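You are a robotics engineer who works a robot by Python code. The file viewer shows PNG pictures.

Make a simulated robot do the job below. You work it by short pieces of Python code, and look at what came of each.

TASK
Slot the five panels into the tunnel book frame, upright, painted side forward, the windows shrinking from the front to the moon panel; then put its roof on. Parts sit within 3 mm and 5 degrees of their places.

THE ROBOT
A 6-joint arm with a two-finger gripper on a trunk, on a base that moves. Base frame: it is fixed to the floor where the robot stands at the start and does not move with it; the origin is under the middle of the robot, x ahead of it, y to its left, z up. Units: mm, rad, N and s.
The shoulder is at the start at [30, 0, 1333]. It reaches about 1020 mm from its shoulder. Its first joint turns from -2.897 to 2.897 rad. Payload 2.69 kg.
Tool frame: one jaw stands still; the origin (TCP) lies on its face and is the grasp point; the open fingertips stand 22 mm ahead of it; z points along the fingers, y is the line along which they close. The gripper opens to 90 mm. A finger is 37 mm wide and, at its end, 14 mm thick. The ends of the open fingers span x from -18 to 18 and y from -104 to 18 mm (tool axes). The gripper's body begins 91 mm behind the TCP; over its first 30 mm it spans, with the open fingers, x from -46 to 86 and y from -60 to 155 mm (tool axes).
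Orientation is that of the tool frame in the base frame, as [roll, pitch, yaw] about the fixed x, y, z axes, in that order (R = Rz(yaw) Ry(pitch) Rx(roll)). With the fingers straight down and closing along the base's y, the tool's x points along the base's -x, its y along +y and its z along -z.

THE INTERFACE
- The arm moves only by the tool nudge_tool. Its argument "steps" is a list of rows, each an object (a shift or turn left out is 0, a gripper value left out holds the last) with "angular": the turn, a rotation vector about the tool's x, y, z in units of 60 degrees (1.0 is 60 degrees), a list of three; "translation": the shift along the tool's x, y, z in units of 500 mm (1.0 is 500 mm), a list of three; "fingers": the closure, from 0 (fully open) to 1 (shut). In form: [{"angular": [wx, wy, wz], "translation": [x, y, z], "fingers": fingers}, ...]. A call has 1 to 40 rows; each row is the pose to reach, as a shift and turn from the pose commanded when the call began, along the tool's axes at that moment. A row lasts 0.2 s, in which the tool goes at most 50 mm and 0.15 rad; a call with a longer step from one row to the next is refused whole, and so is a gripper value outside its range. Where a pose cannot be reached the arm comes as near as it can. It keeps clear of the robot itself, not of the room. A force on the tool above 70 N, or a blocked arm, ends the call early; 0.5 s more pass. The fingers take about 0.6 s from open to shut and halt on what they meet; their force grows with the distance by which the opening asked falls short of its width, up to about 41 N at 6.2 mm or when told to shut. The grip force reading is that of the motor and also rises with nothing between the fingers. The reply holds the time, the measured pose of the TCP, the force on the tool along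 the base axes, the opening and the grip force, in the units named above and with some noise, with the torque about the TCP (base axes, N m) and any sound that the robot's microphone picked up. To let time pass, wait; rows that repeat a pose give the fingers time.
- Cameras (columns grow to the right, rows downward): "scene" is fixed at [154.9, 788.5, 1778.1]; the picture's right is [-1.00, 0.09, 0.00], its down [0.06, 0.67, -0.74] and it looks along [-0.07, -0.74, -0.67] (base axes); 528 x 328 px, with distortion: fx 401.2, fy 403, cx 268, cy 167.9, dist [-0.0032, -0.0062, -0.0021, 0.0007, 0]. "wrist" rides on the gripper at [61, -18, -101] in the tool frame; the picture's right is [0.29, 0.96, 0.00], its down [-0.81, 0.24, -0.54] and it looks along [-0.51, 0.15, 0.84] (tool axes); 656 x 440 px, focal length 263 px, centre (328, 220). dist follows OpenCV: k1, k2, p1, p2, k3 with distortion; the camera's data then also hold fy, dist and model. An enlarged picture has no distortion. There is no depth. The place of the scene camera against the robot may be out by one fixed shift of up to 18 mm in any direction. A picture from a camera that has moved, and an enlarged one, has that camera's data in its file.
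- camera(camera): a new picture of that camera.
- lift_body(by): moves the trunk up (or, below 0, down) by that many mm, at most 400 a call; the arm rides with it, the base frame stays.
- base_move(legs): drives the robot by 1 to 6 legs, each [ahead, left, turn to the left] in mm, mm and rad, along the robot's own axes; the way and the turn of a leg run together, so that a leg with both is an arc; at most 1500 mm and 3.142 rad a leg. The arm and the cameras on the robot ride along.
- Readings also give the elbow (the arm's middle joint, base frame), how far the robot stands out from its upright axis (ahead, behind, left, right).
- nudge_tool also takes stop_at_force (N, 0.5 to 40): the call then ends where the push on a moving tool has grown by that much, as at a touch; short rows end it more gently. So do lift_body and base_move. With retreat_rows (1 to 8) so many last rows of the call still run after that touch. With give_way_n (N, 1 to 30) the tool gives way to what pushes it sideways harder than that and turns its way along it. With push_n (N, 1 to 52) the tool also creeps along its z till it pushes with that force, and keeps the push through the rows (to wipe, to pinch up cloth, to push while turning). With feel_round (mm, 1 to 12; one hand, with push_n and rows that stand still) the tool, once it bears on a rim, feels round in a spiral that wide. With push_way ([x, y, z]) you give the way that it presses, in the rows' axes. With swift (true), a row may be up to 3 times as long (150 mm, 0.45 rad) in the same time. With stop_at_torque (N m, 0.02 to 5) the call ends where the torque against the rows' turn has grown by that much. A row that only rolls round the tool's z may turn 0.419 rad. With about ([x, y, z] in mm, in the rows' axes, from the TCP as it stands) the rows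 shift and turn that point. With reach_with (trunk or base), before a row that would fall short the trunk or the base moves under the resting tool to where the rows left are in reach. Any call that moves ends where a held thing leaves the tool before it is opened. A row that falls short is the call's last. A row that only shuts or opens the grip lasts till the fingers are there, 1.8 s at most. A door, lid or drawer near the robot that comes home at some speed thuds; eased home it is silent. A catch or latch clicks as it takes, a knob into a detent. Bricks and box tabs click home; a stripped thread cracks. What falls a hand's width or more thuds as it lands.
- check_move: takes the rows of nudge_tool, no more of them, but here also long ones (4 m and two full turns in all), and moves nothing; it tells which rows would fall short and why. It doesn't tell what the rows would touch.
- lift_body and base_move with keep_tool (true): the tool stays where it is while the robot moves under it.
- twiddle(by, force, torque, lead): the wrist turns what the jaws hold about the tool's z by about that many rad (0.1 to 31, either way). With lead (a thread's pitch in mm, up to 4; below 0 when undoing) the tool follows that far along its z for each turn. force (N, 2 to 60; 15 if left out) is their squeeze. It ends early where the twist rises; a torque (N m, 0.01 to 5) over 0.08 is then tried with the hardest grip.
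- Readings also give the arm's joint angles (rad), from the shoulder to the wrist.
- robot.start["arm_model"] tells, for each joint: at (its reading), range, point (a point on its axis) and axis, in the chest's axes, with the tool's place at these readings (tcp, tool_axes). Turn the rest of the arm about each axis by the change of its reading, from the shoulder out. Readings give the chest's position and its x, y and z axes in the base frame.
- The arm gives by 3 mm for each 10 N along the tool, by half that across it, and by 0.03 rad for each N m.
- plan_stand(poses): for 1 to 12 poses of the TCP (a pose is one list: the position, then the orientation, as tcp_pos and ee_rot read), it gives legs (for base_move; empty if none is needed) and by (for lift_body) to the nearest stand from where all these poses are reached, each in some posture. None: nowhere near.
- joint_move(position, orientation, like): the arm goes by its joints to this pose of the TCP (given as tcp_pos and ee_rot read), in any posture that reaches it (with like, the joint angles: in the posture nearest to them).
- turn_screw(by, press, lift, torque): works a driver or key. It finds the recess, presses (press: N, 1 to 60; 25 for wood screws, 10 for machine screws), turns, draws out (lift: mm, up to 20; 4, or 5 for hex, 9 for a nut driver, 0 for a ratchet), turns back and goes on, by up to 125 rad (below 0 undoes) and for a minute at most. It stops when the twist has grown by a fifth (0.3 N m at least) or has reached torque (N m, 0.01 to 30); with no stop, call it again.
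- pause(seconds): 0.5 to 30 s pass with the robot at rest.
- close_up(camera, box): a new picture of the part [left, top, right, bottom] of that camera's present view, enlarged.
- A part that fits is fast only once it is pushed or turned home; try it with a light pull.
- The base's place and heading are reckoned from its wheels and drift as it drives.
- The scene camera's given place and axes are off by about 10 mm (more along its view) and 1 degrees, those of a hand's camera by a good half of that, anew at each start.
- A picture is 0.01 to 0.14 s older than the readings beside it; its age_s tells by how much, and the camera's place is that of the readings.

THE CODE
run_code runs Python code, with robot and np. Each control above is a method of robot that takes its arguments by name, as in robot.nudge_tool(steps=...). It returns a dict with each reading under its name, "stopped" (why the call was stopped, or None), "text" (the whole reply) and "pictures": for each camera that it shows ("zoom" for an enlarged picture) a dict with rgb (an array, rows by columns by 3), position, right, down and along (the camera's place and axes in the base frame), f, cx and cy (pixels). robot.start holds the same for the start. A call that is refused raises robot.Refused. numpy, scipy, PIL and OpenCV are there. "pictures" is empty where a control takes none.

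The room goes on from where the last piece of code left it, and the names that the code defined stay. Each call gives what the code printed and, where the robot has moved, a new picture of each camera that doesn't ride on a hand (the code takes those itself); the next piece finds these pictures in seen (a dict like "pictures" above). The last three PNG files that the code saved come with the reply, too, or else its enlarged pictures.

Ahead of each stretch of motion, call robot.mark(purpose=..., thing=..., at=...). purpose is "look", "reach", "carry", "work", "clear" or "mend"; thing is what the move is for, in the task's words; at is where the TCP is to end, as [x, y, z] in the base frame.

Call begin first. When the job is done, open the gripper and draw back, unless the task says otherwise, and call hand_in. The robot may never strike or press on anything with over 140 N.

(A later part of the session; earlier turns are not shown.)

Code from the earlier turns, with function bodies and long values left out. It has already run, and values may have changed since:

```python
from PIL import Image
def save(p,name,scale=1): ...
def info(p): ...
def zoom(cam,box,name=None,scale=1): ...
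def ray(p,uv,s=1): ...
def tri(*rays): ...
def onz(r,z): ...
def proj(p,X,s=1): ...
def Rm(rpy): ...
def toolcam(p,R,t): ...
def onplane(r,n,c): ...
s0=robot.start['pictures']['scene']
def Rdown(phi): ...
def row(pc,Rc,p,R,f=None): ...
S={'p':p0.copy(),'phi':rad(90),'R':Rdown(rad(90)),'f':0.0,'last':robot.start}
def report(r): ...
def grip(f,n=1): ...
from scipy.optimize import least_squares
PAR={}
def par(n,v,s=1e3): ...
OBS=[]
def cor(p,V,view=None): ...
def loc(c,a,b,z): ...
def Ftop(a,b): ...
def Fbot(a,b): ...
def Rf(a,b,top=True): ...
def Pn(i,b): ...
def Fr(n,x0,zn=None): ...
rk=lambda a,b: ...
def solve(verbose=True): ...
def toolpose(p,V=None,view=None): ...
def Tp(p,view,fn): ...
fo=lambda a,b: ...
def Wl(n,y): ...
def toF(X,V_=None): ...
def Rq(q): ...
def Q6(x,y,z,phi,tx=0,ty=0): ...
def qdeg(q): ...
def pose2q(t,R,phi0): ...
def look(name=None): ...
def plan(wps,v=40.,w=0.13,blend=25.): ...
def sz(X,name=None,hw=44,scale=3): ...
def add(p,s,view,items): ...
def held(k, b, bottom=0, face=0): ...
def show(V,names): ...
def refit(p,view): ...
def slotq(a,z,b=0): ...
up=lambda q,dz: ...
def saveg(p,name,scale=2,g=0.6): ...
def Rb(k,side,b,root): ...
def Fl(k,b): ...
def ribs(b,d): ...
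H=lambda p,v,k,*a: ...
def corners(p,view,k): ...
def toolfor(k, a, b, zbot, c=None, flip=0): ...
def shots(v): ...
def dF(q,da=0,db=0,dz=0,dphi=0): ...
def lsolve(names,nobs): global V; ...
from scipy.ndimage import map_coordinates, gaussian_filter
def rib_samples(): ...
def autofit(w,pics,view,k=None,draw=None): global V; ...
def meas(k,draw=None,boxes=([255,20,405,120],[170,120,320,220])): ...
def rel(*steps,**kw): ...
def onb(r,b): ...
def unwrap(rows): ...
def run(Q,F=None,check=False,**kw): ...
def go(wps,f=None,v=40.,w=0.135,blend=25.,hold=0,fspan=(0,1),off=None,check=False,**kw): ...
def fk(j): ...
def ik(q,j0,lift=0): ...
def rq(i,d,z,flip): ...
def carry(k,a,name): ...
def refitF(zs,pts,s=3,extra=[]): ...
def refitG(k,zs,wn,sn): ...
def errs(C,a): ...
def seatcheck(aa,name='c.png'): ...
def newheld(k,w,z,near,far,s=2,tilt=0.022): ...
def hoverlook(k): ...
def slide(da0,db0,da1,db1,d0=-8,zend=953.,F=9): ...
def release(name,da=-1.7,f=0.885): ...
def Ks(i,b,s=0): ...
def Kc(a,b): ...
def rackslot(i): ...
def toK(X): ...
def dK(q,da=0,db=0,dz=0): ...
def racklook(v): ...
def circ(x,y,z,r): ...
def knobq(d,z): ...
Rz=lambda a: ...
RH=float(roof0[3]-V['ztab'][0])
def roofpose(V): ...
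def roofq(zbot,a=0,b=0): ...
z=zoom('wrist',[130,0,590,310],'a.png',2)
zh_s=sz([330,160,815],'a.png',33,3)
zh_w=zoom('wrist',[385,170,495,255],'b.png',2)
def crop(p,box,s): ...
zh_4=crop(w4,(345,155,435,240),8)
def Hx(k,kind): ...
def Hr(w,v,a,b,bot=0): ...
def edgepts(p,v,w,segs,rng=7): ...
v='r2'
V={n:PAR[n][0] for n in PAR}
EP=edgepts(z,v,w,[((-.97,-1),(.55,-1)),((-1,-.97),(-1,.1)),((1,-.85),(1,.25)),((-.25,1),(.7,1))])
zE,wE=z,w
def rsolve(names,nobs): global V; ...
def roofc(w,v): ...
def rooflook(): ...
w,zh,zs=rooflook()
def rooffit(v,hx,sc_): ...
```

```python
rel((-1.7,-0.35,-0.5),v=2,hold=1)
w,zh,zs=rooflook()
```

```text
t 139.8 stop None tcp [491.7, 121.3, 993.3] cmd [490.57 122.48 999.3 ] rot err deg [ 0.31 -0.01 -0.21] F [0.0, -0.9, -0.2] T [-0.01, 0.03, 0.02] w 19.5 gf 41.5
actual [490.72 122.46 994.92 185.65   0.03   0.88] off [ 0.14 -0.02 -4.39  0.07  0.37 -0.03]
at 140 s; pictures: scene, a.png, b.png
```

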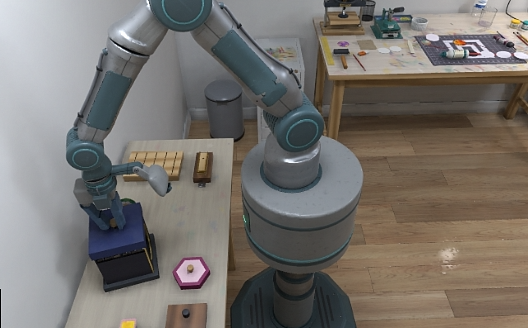

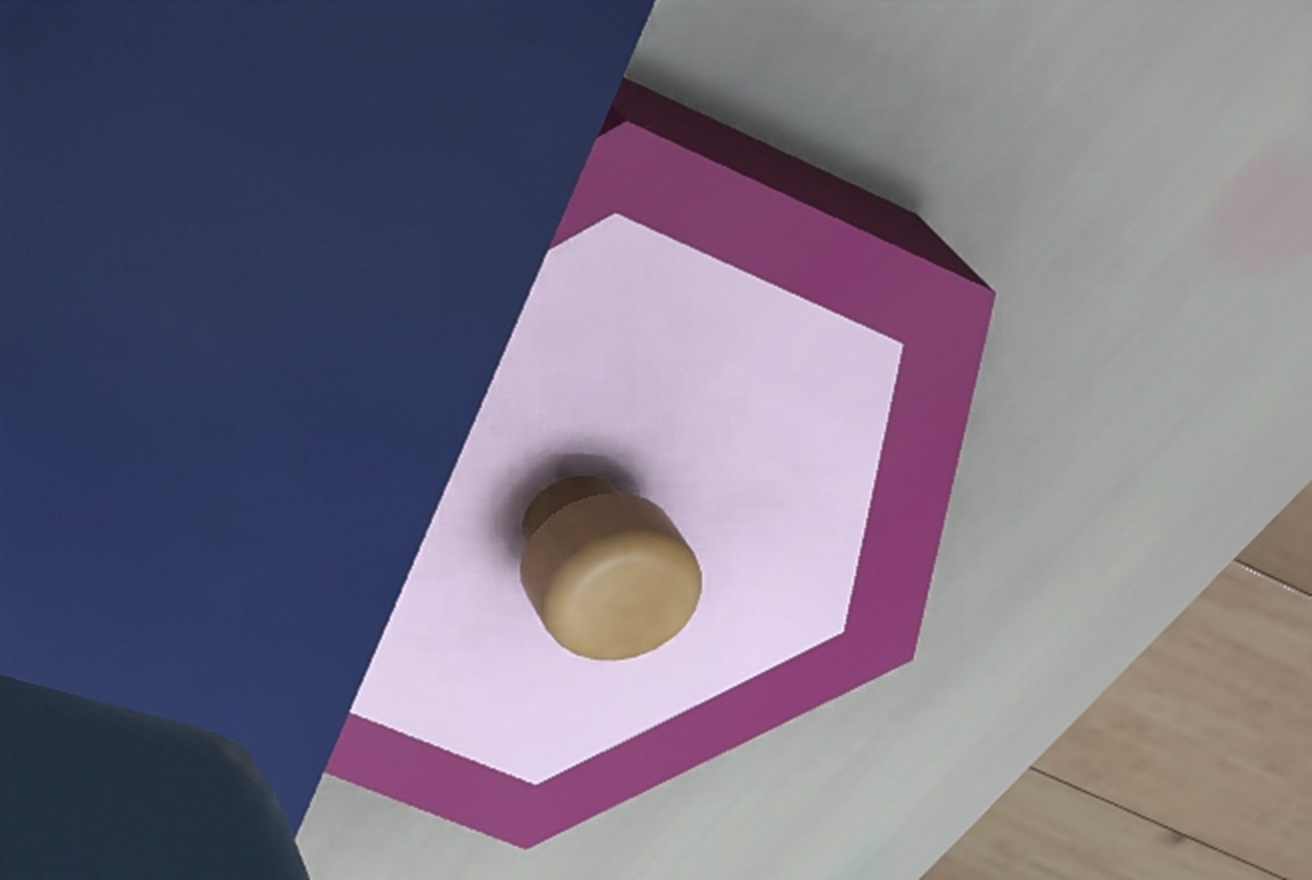

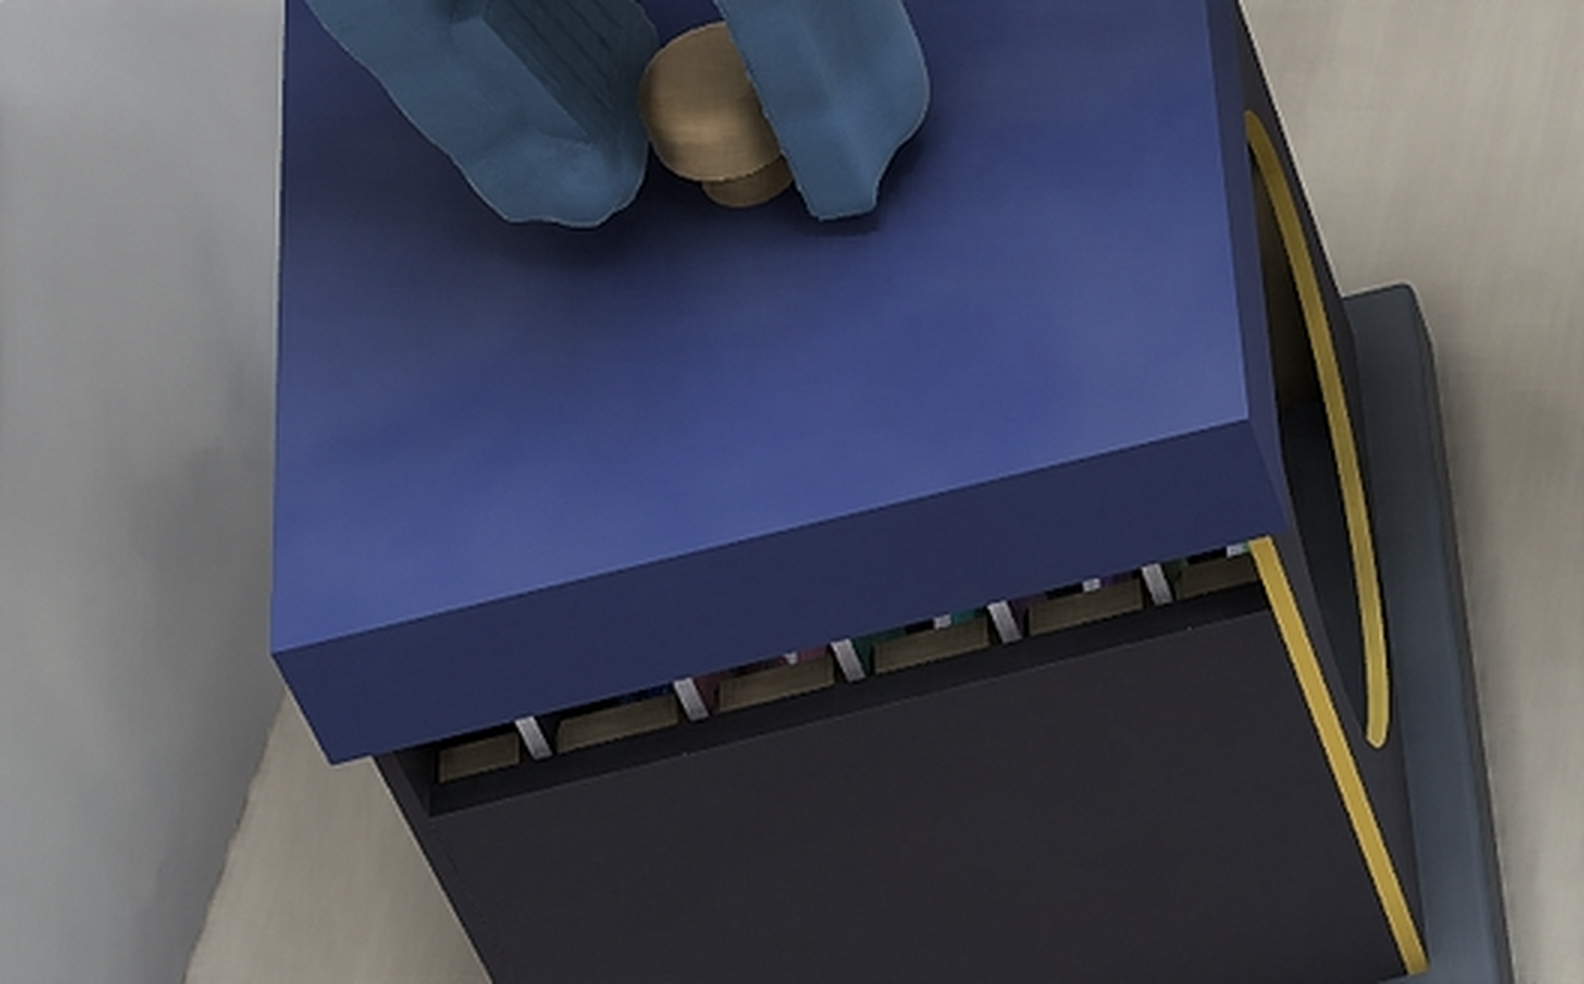

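```python
C=rooffit('r4',[(996,293),(904,345),(913,659),(844,632),(526,849),(536,785),(626,121),(615,213)],[(1249,418),(272,654),(332,766),(1287,532)])
ea,eb,zb0=C.mean(0)
if abs(ea)<0.9 and abs(eb)<1.2:
    q=S['q'];da,db=-0.8*ea,-0.45*eb
    Q=[dF(q,da,db,-d) for d in[.6,1.6,2.8,4.2,6,8.5,11.5,14.5,17.5,20,22,23.5,25,26.2,27.4,28.6,29.6]]
    r=run(Q,stop_at_force=8)
    w,zh,zs=rooflook()
```

```text
max resid [1.8, 3.1]
fitted [491.2  122.47 993.6  185.62  -0.02   0.86] off [ 0.63 -0.01 -5.71  0.04  0.32 -0.04]
[[-65.82 -67.08 940.49]
 [-65.81  68.67 941.02]
 [ 65.92  68.66 941.06]
 [ 65.91 -67.09 940.53]] centre [  0.05   0.79 940.77]
t 144.0 stop stopped in row 17: the force on the tool changed by as much as was asked; the commanded pose now lies on the row's line, as far along as the tool got tcp [493.3, 121.9, 968.2] cmd [490.61 122.13 974.62] rot err deg [ 0.46  0.17 -0.38] F [0.5, 0.2, 1.0] T [0.16, 0.13, -0.12] w 19.5 gf 40.6
    ["stopped in row 17: the force on the tool changed by as much as was asked; the commanded pose now lies on the row's line, as far along as the tool got"]
actual [491.84 121.59 968.55 185.35   0.09   1.04] off [ 1.23 -0.54 -6.07 -0.23  0.43  0.13]
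at 144 s; pictures: scene, a.png, b.png
```

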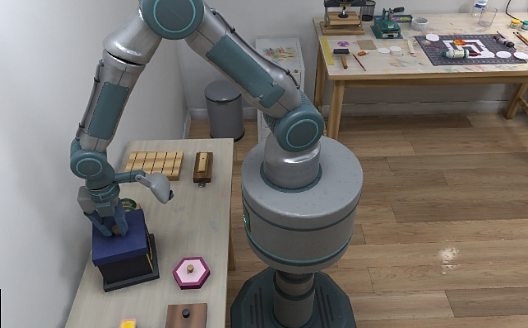

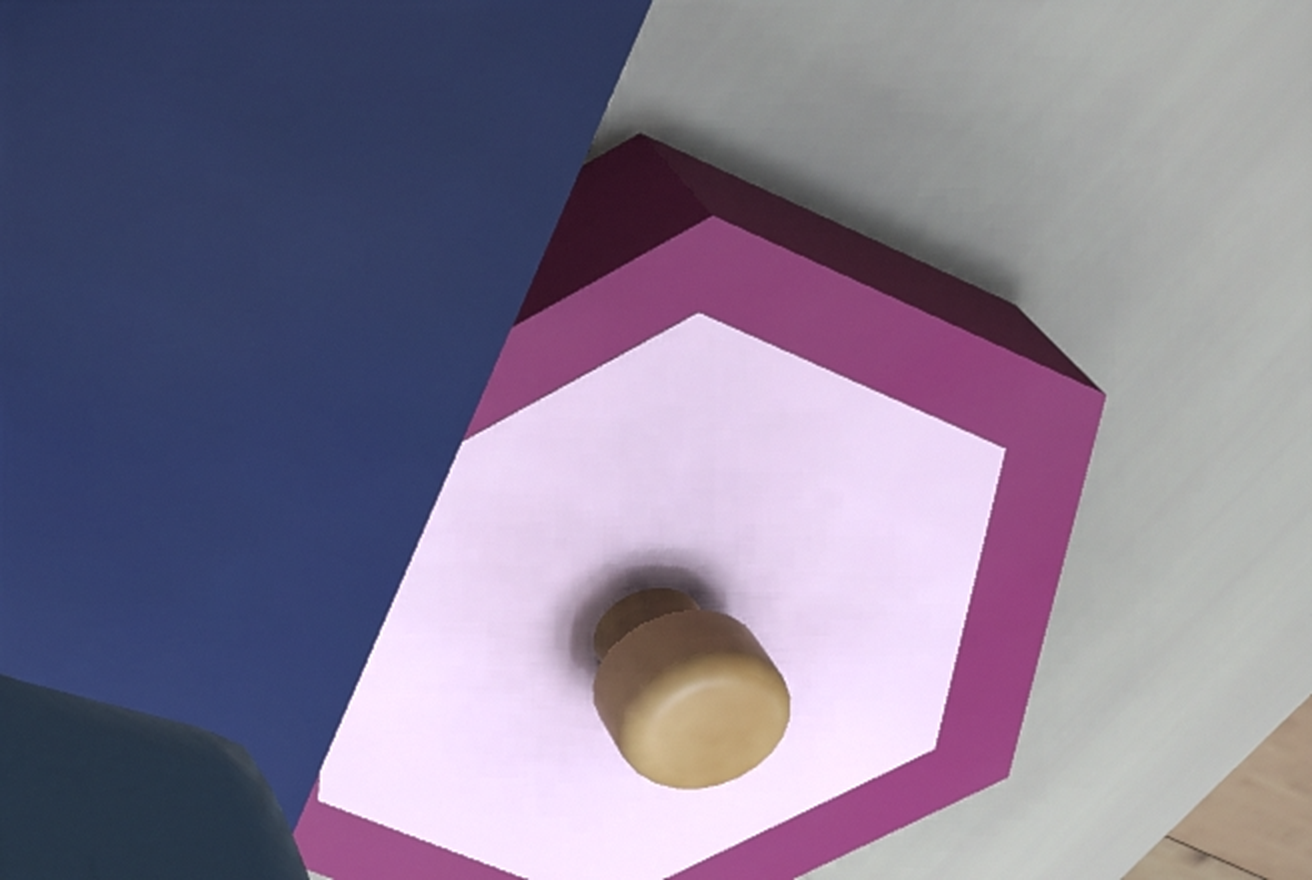

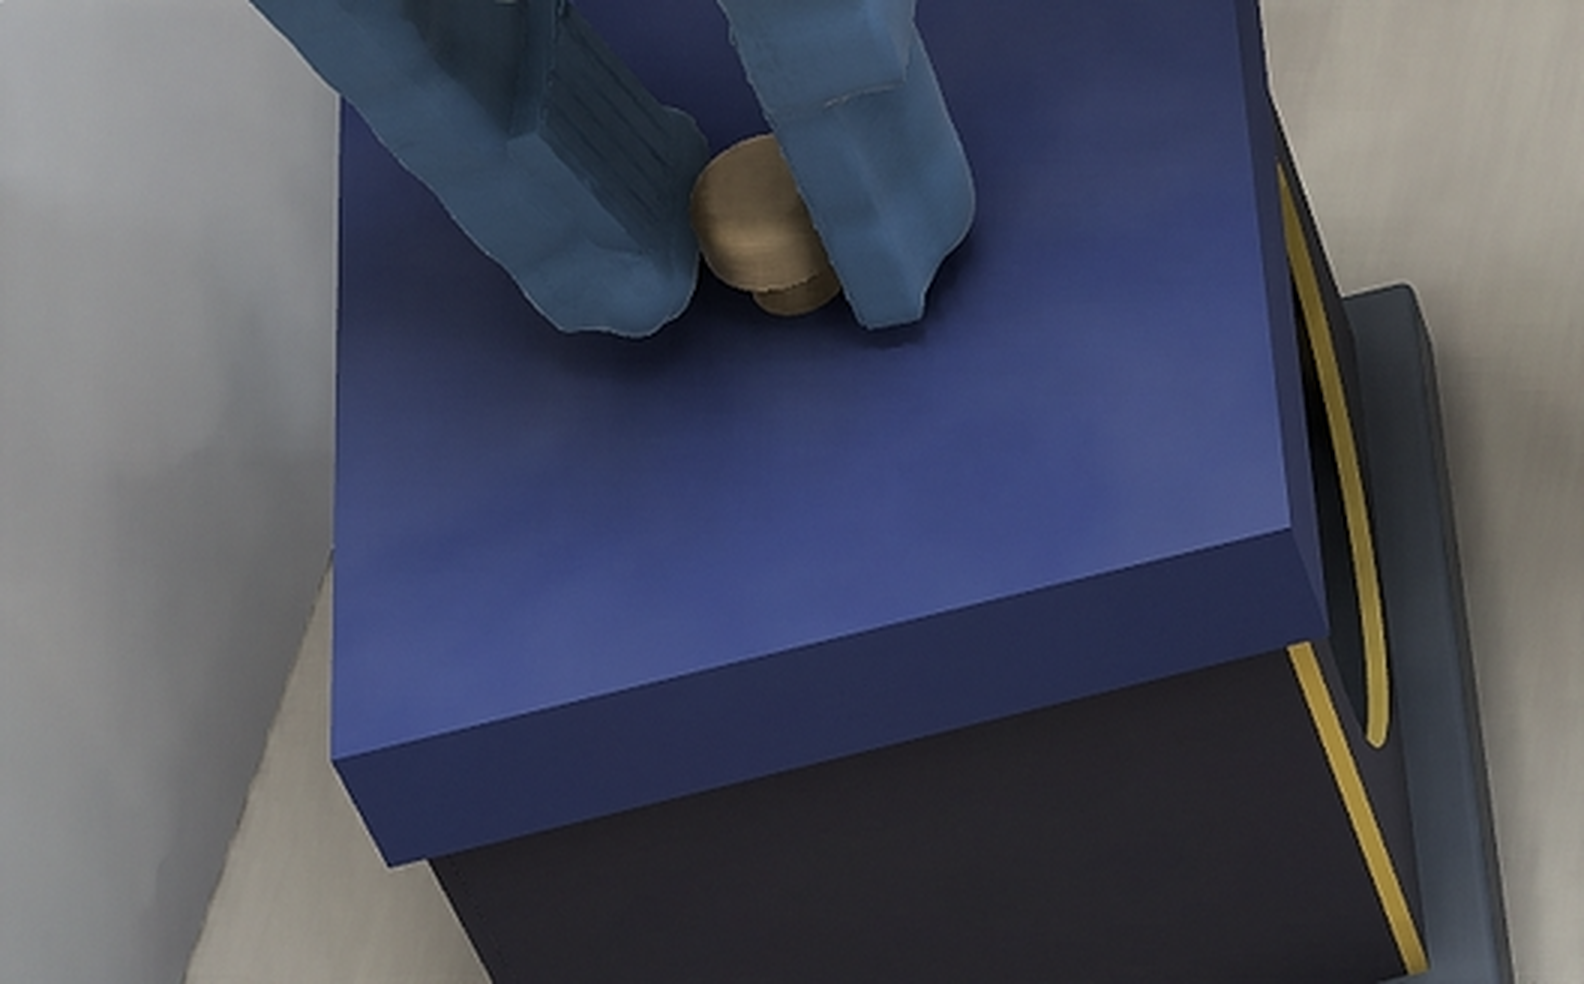

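```python
v='r5';add(zh,2,v,[(Hx(*k),u) for k,u in zip([(4,'o'),(4,'i'),(3,'o'),(3,'i'),(5,'o'),(5,'i')],[(1107,395),(1006,449),(1010,777),(936,749),(713,215),(699,312)])])
add(zs,3,None,[(Hr(w,v,*k),u) for k,u in zip([(-1,1,0),(1,1,0),(1,1,1),(-1,1,1)],[(1292,526),(332,760),(390,868),(1328,637)])])
lsolve(['vt'+v,'vr'+v],2);refit(w,v);C=roofc(w,v);print('roof top',C[:,2].mean()+RH,'frame top',V['Fz'][0])
if C[:,2].max()<917.5 and np.ptp(C[:,2])<2:
    q=S['q'];end=dF(q+S['off'],-45,-25,125);end[4:]=0
    robot.mark(purpose='clear',thing='roof',at=list(end[:3]))
    run([q,q,dF(q,-2.5),dF(q,-5,0,1)],[0.6]*4)
    go([up(S['q']+S['off'],55),end],v=25)
    zs=sz(loc(V['F'],0,0,890),'a.png',75,3);look('b.png')
    sE=robot.camera(camera='scene')['pictures']['scene']
    Image.fromarray(np.hstack([s0['rgb'][110:,50:250],sE['rgb'][110:,50:250]])).resize((1400,763),Image.LANCZOS).save('c.png')
    print(proj(cor(zs,V),np.array([loc(V['F'],a*V['roofd'][0],b*V['roofd'][1],942.1) for a,b in[(-1,-1),(-1,1),(1,1),(1,-1)]]),3).round().tolist())
```

```text
max resid [1.5, 3.8]
fitted [490.66 122.48 967.86 185.4    0.05   1.07] off [ 0.05  0.35 -6.76 -0.18  0.39  0.16]
[[-66.79 -66.64 914.79]
 [-66.24  69.11 915.59]
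 [ 65.49  68.58 915.2 ]
 [ 64.95 -67.17 914.41]] centre [ -0.65   0.97 915.  ]
roof top 941.2364412364198 frame top 938.0694874057363
t 145.5 stop None tcp [486.5, 119.3, 969.0] cmd [485.73 121.06 975.62] rot err deg [ 0.2  -0.14 -0.21] F [0.2, -0.6, -0.7] T [0.02, -0.04, 0.03] w 35.7 gf 0.0
t 147.6 stop None tcp [452.7, 86.1, 1090.6] cmd [ 452.01   88.07 1099.62] rot err deg [-0.01  0.15 -0.15] F [-0.2, 0.4, -0.1] T [-0.04, -0.03, -0.02] w 35.7 gf 0.1
actual [ 452.97   87.66 1092.12  185.5    -0.28    0.02] off [ 0.96 -0.4  -7.5  -0.08  0.11  0.18]
[[1003.0, 107.0], [1047.0, 513.0], [474.0, 654.0], [480.0, 226.0]]
at 148 s; pictures: scene, a.png, b.png, c.png
```

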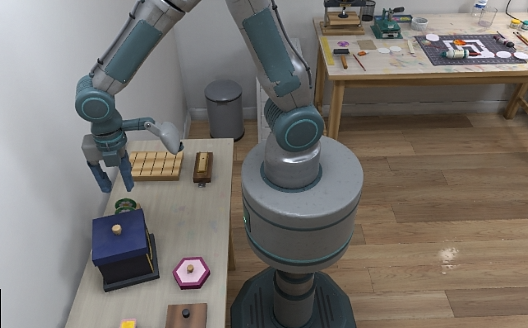

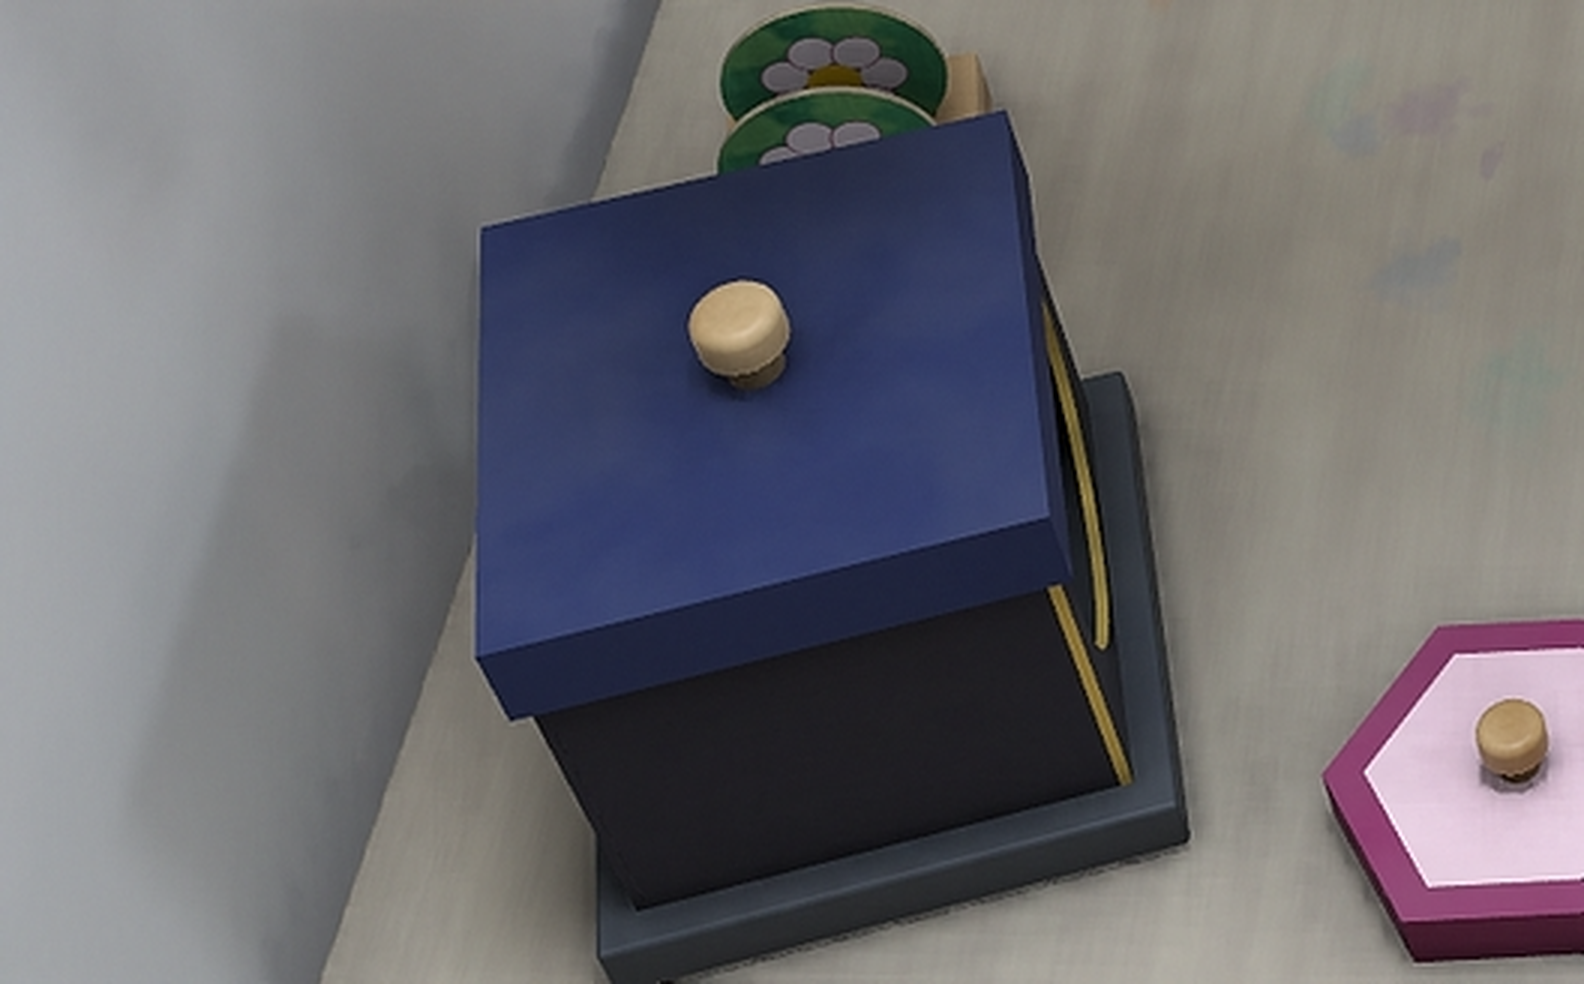

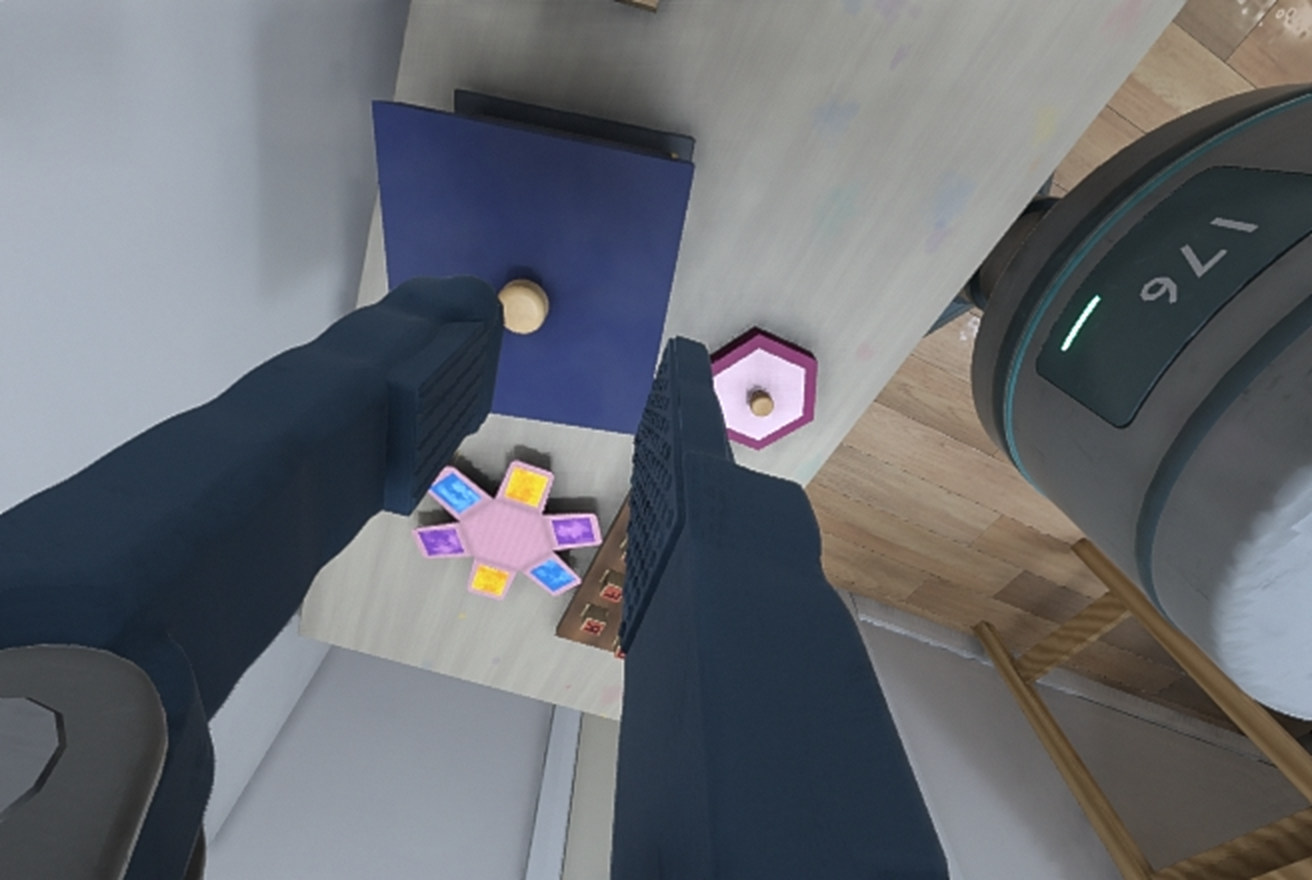

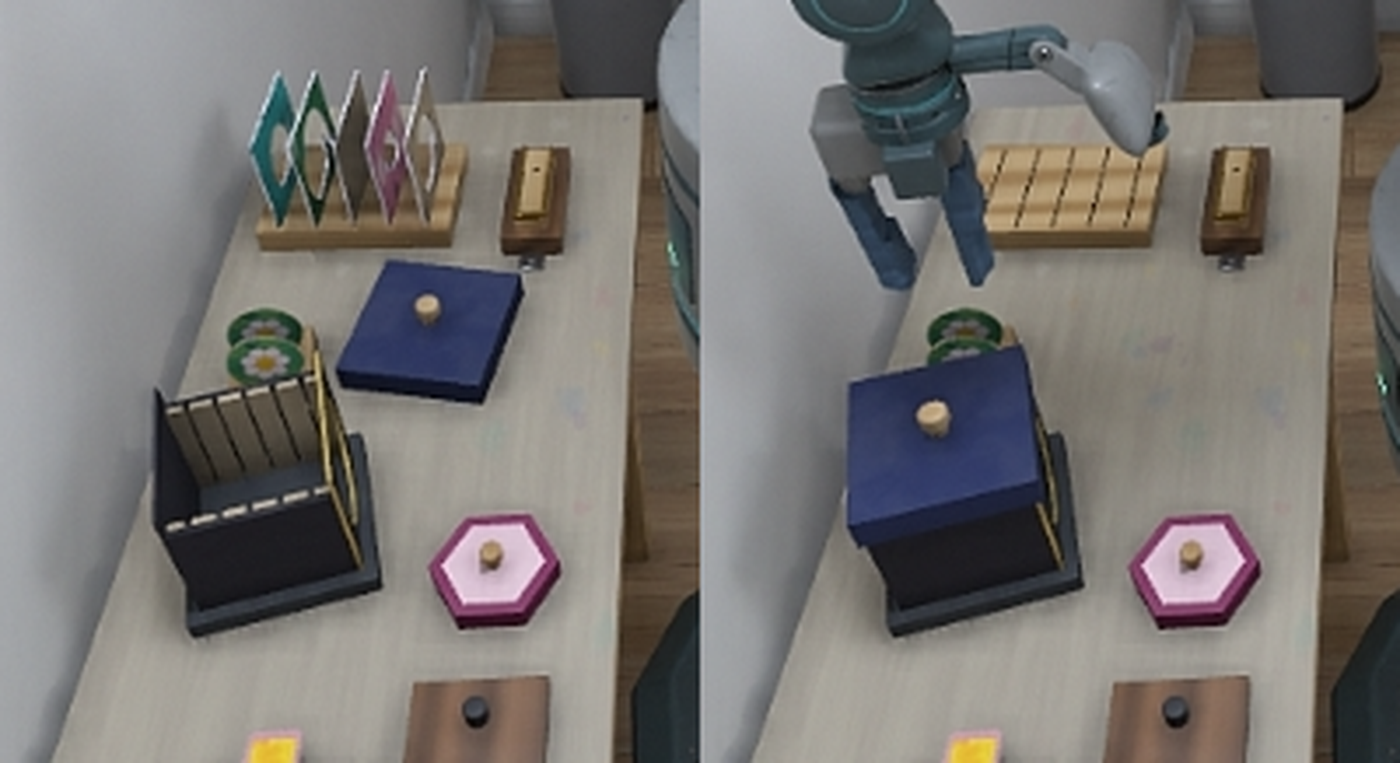

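```python
r=grip(0.0)
```

```text
t 148.3 stop None tcp [452.4, 86.2, 1090.3] cmd [ 452.01   88.07 1099.62] rot err deg [ 0.02 -0.2  -0.26] F [-0.5, -0.3, 0.5] T [-0.01, -0.01, 0.0] w 89.8 gf 0.1
    ['mean force: [-0.09, 0.13, -0.07]']
at 148 s; pictures: scene
```

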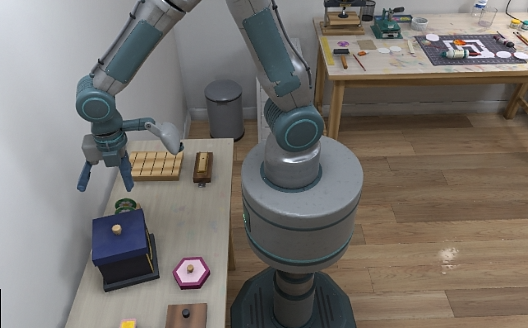

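Request:
hand_in()

```text
Handed in.
```

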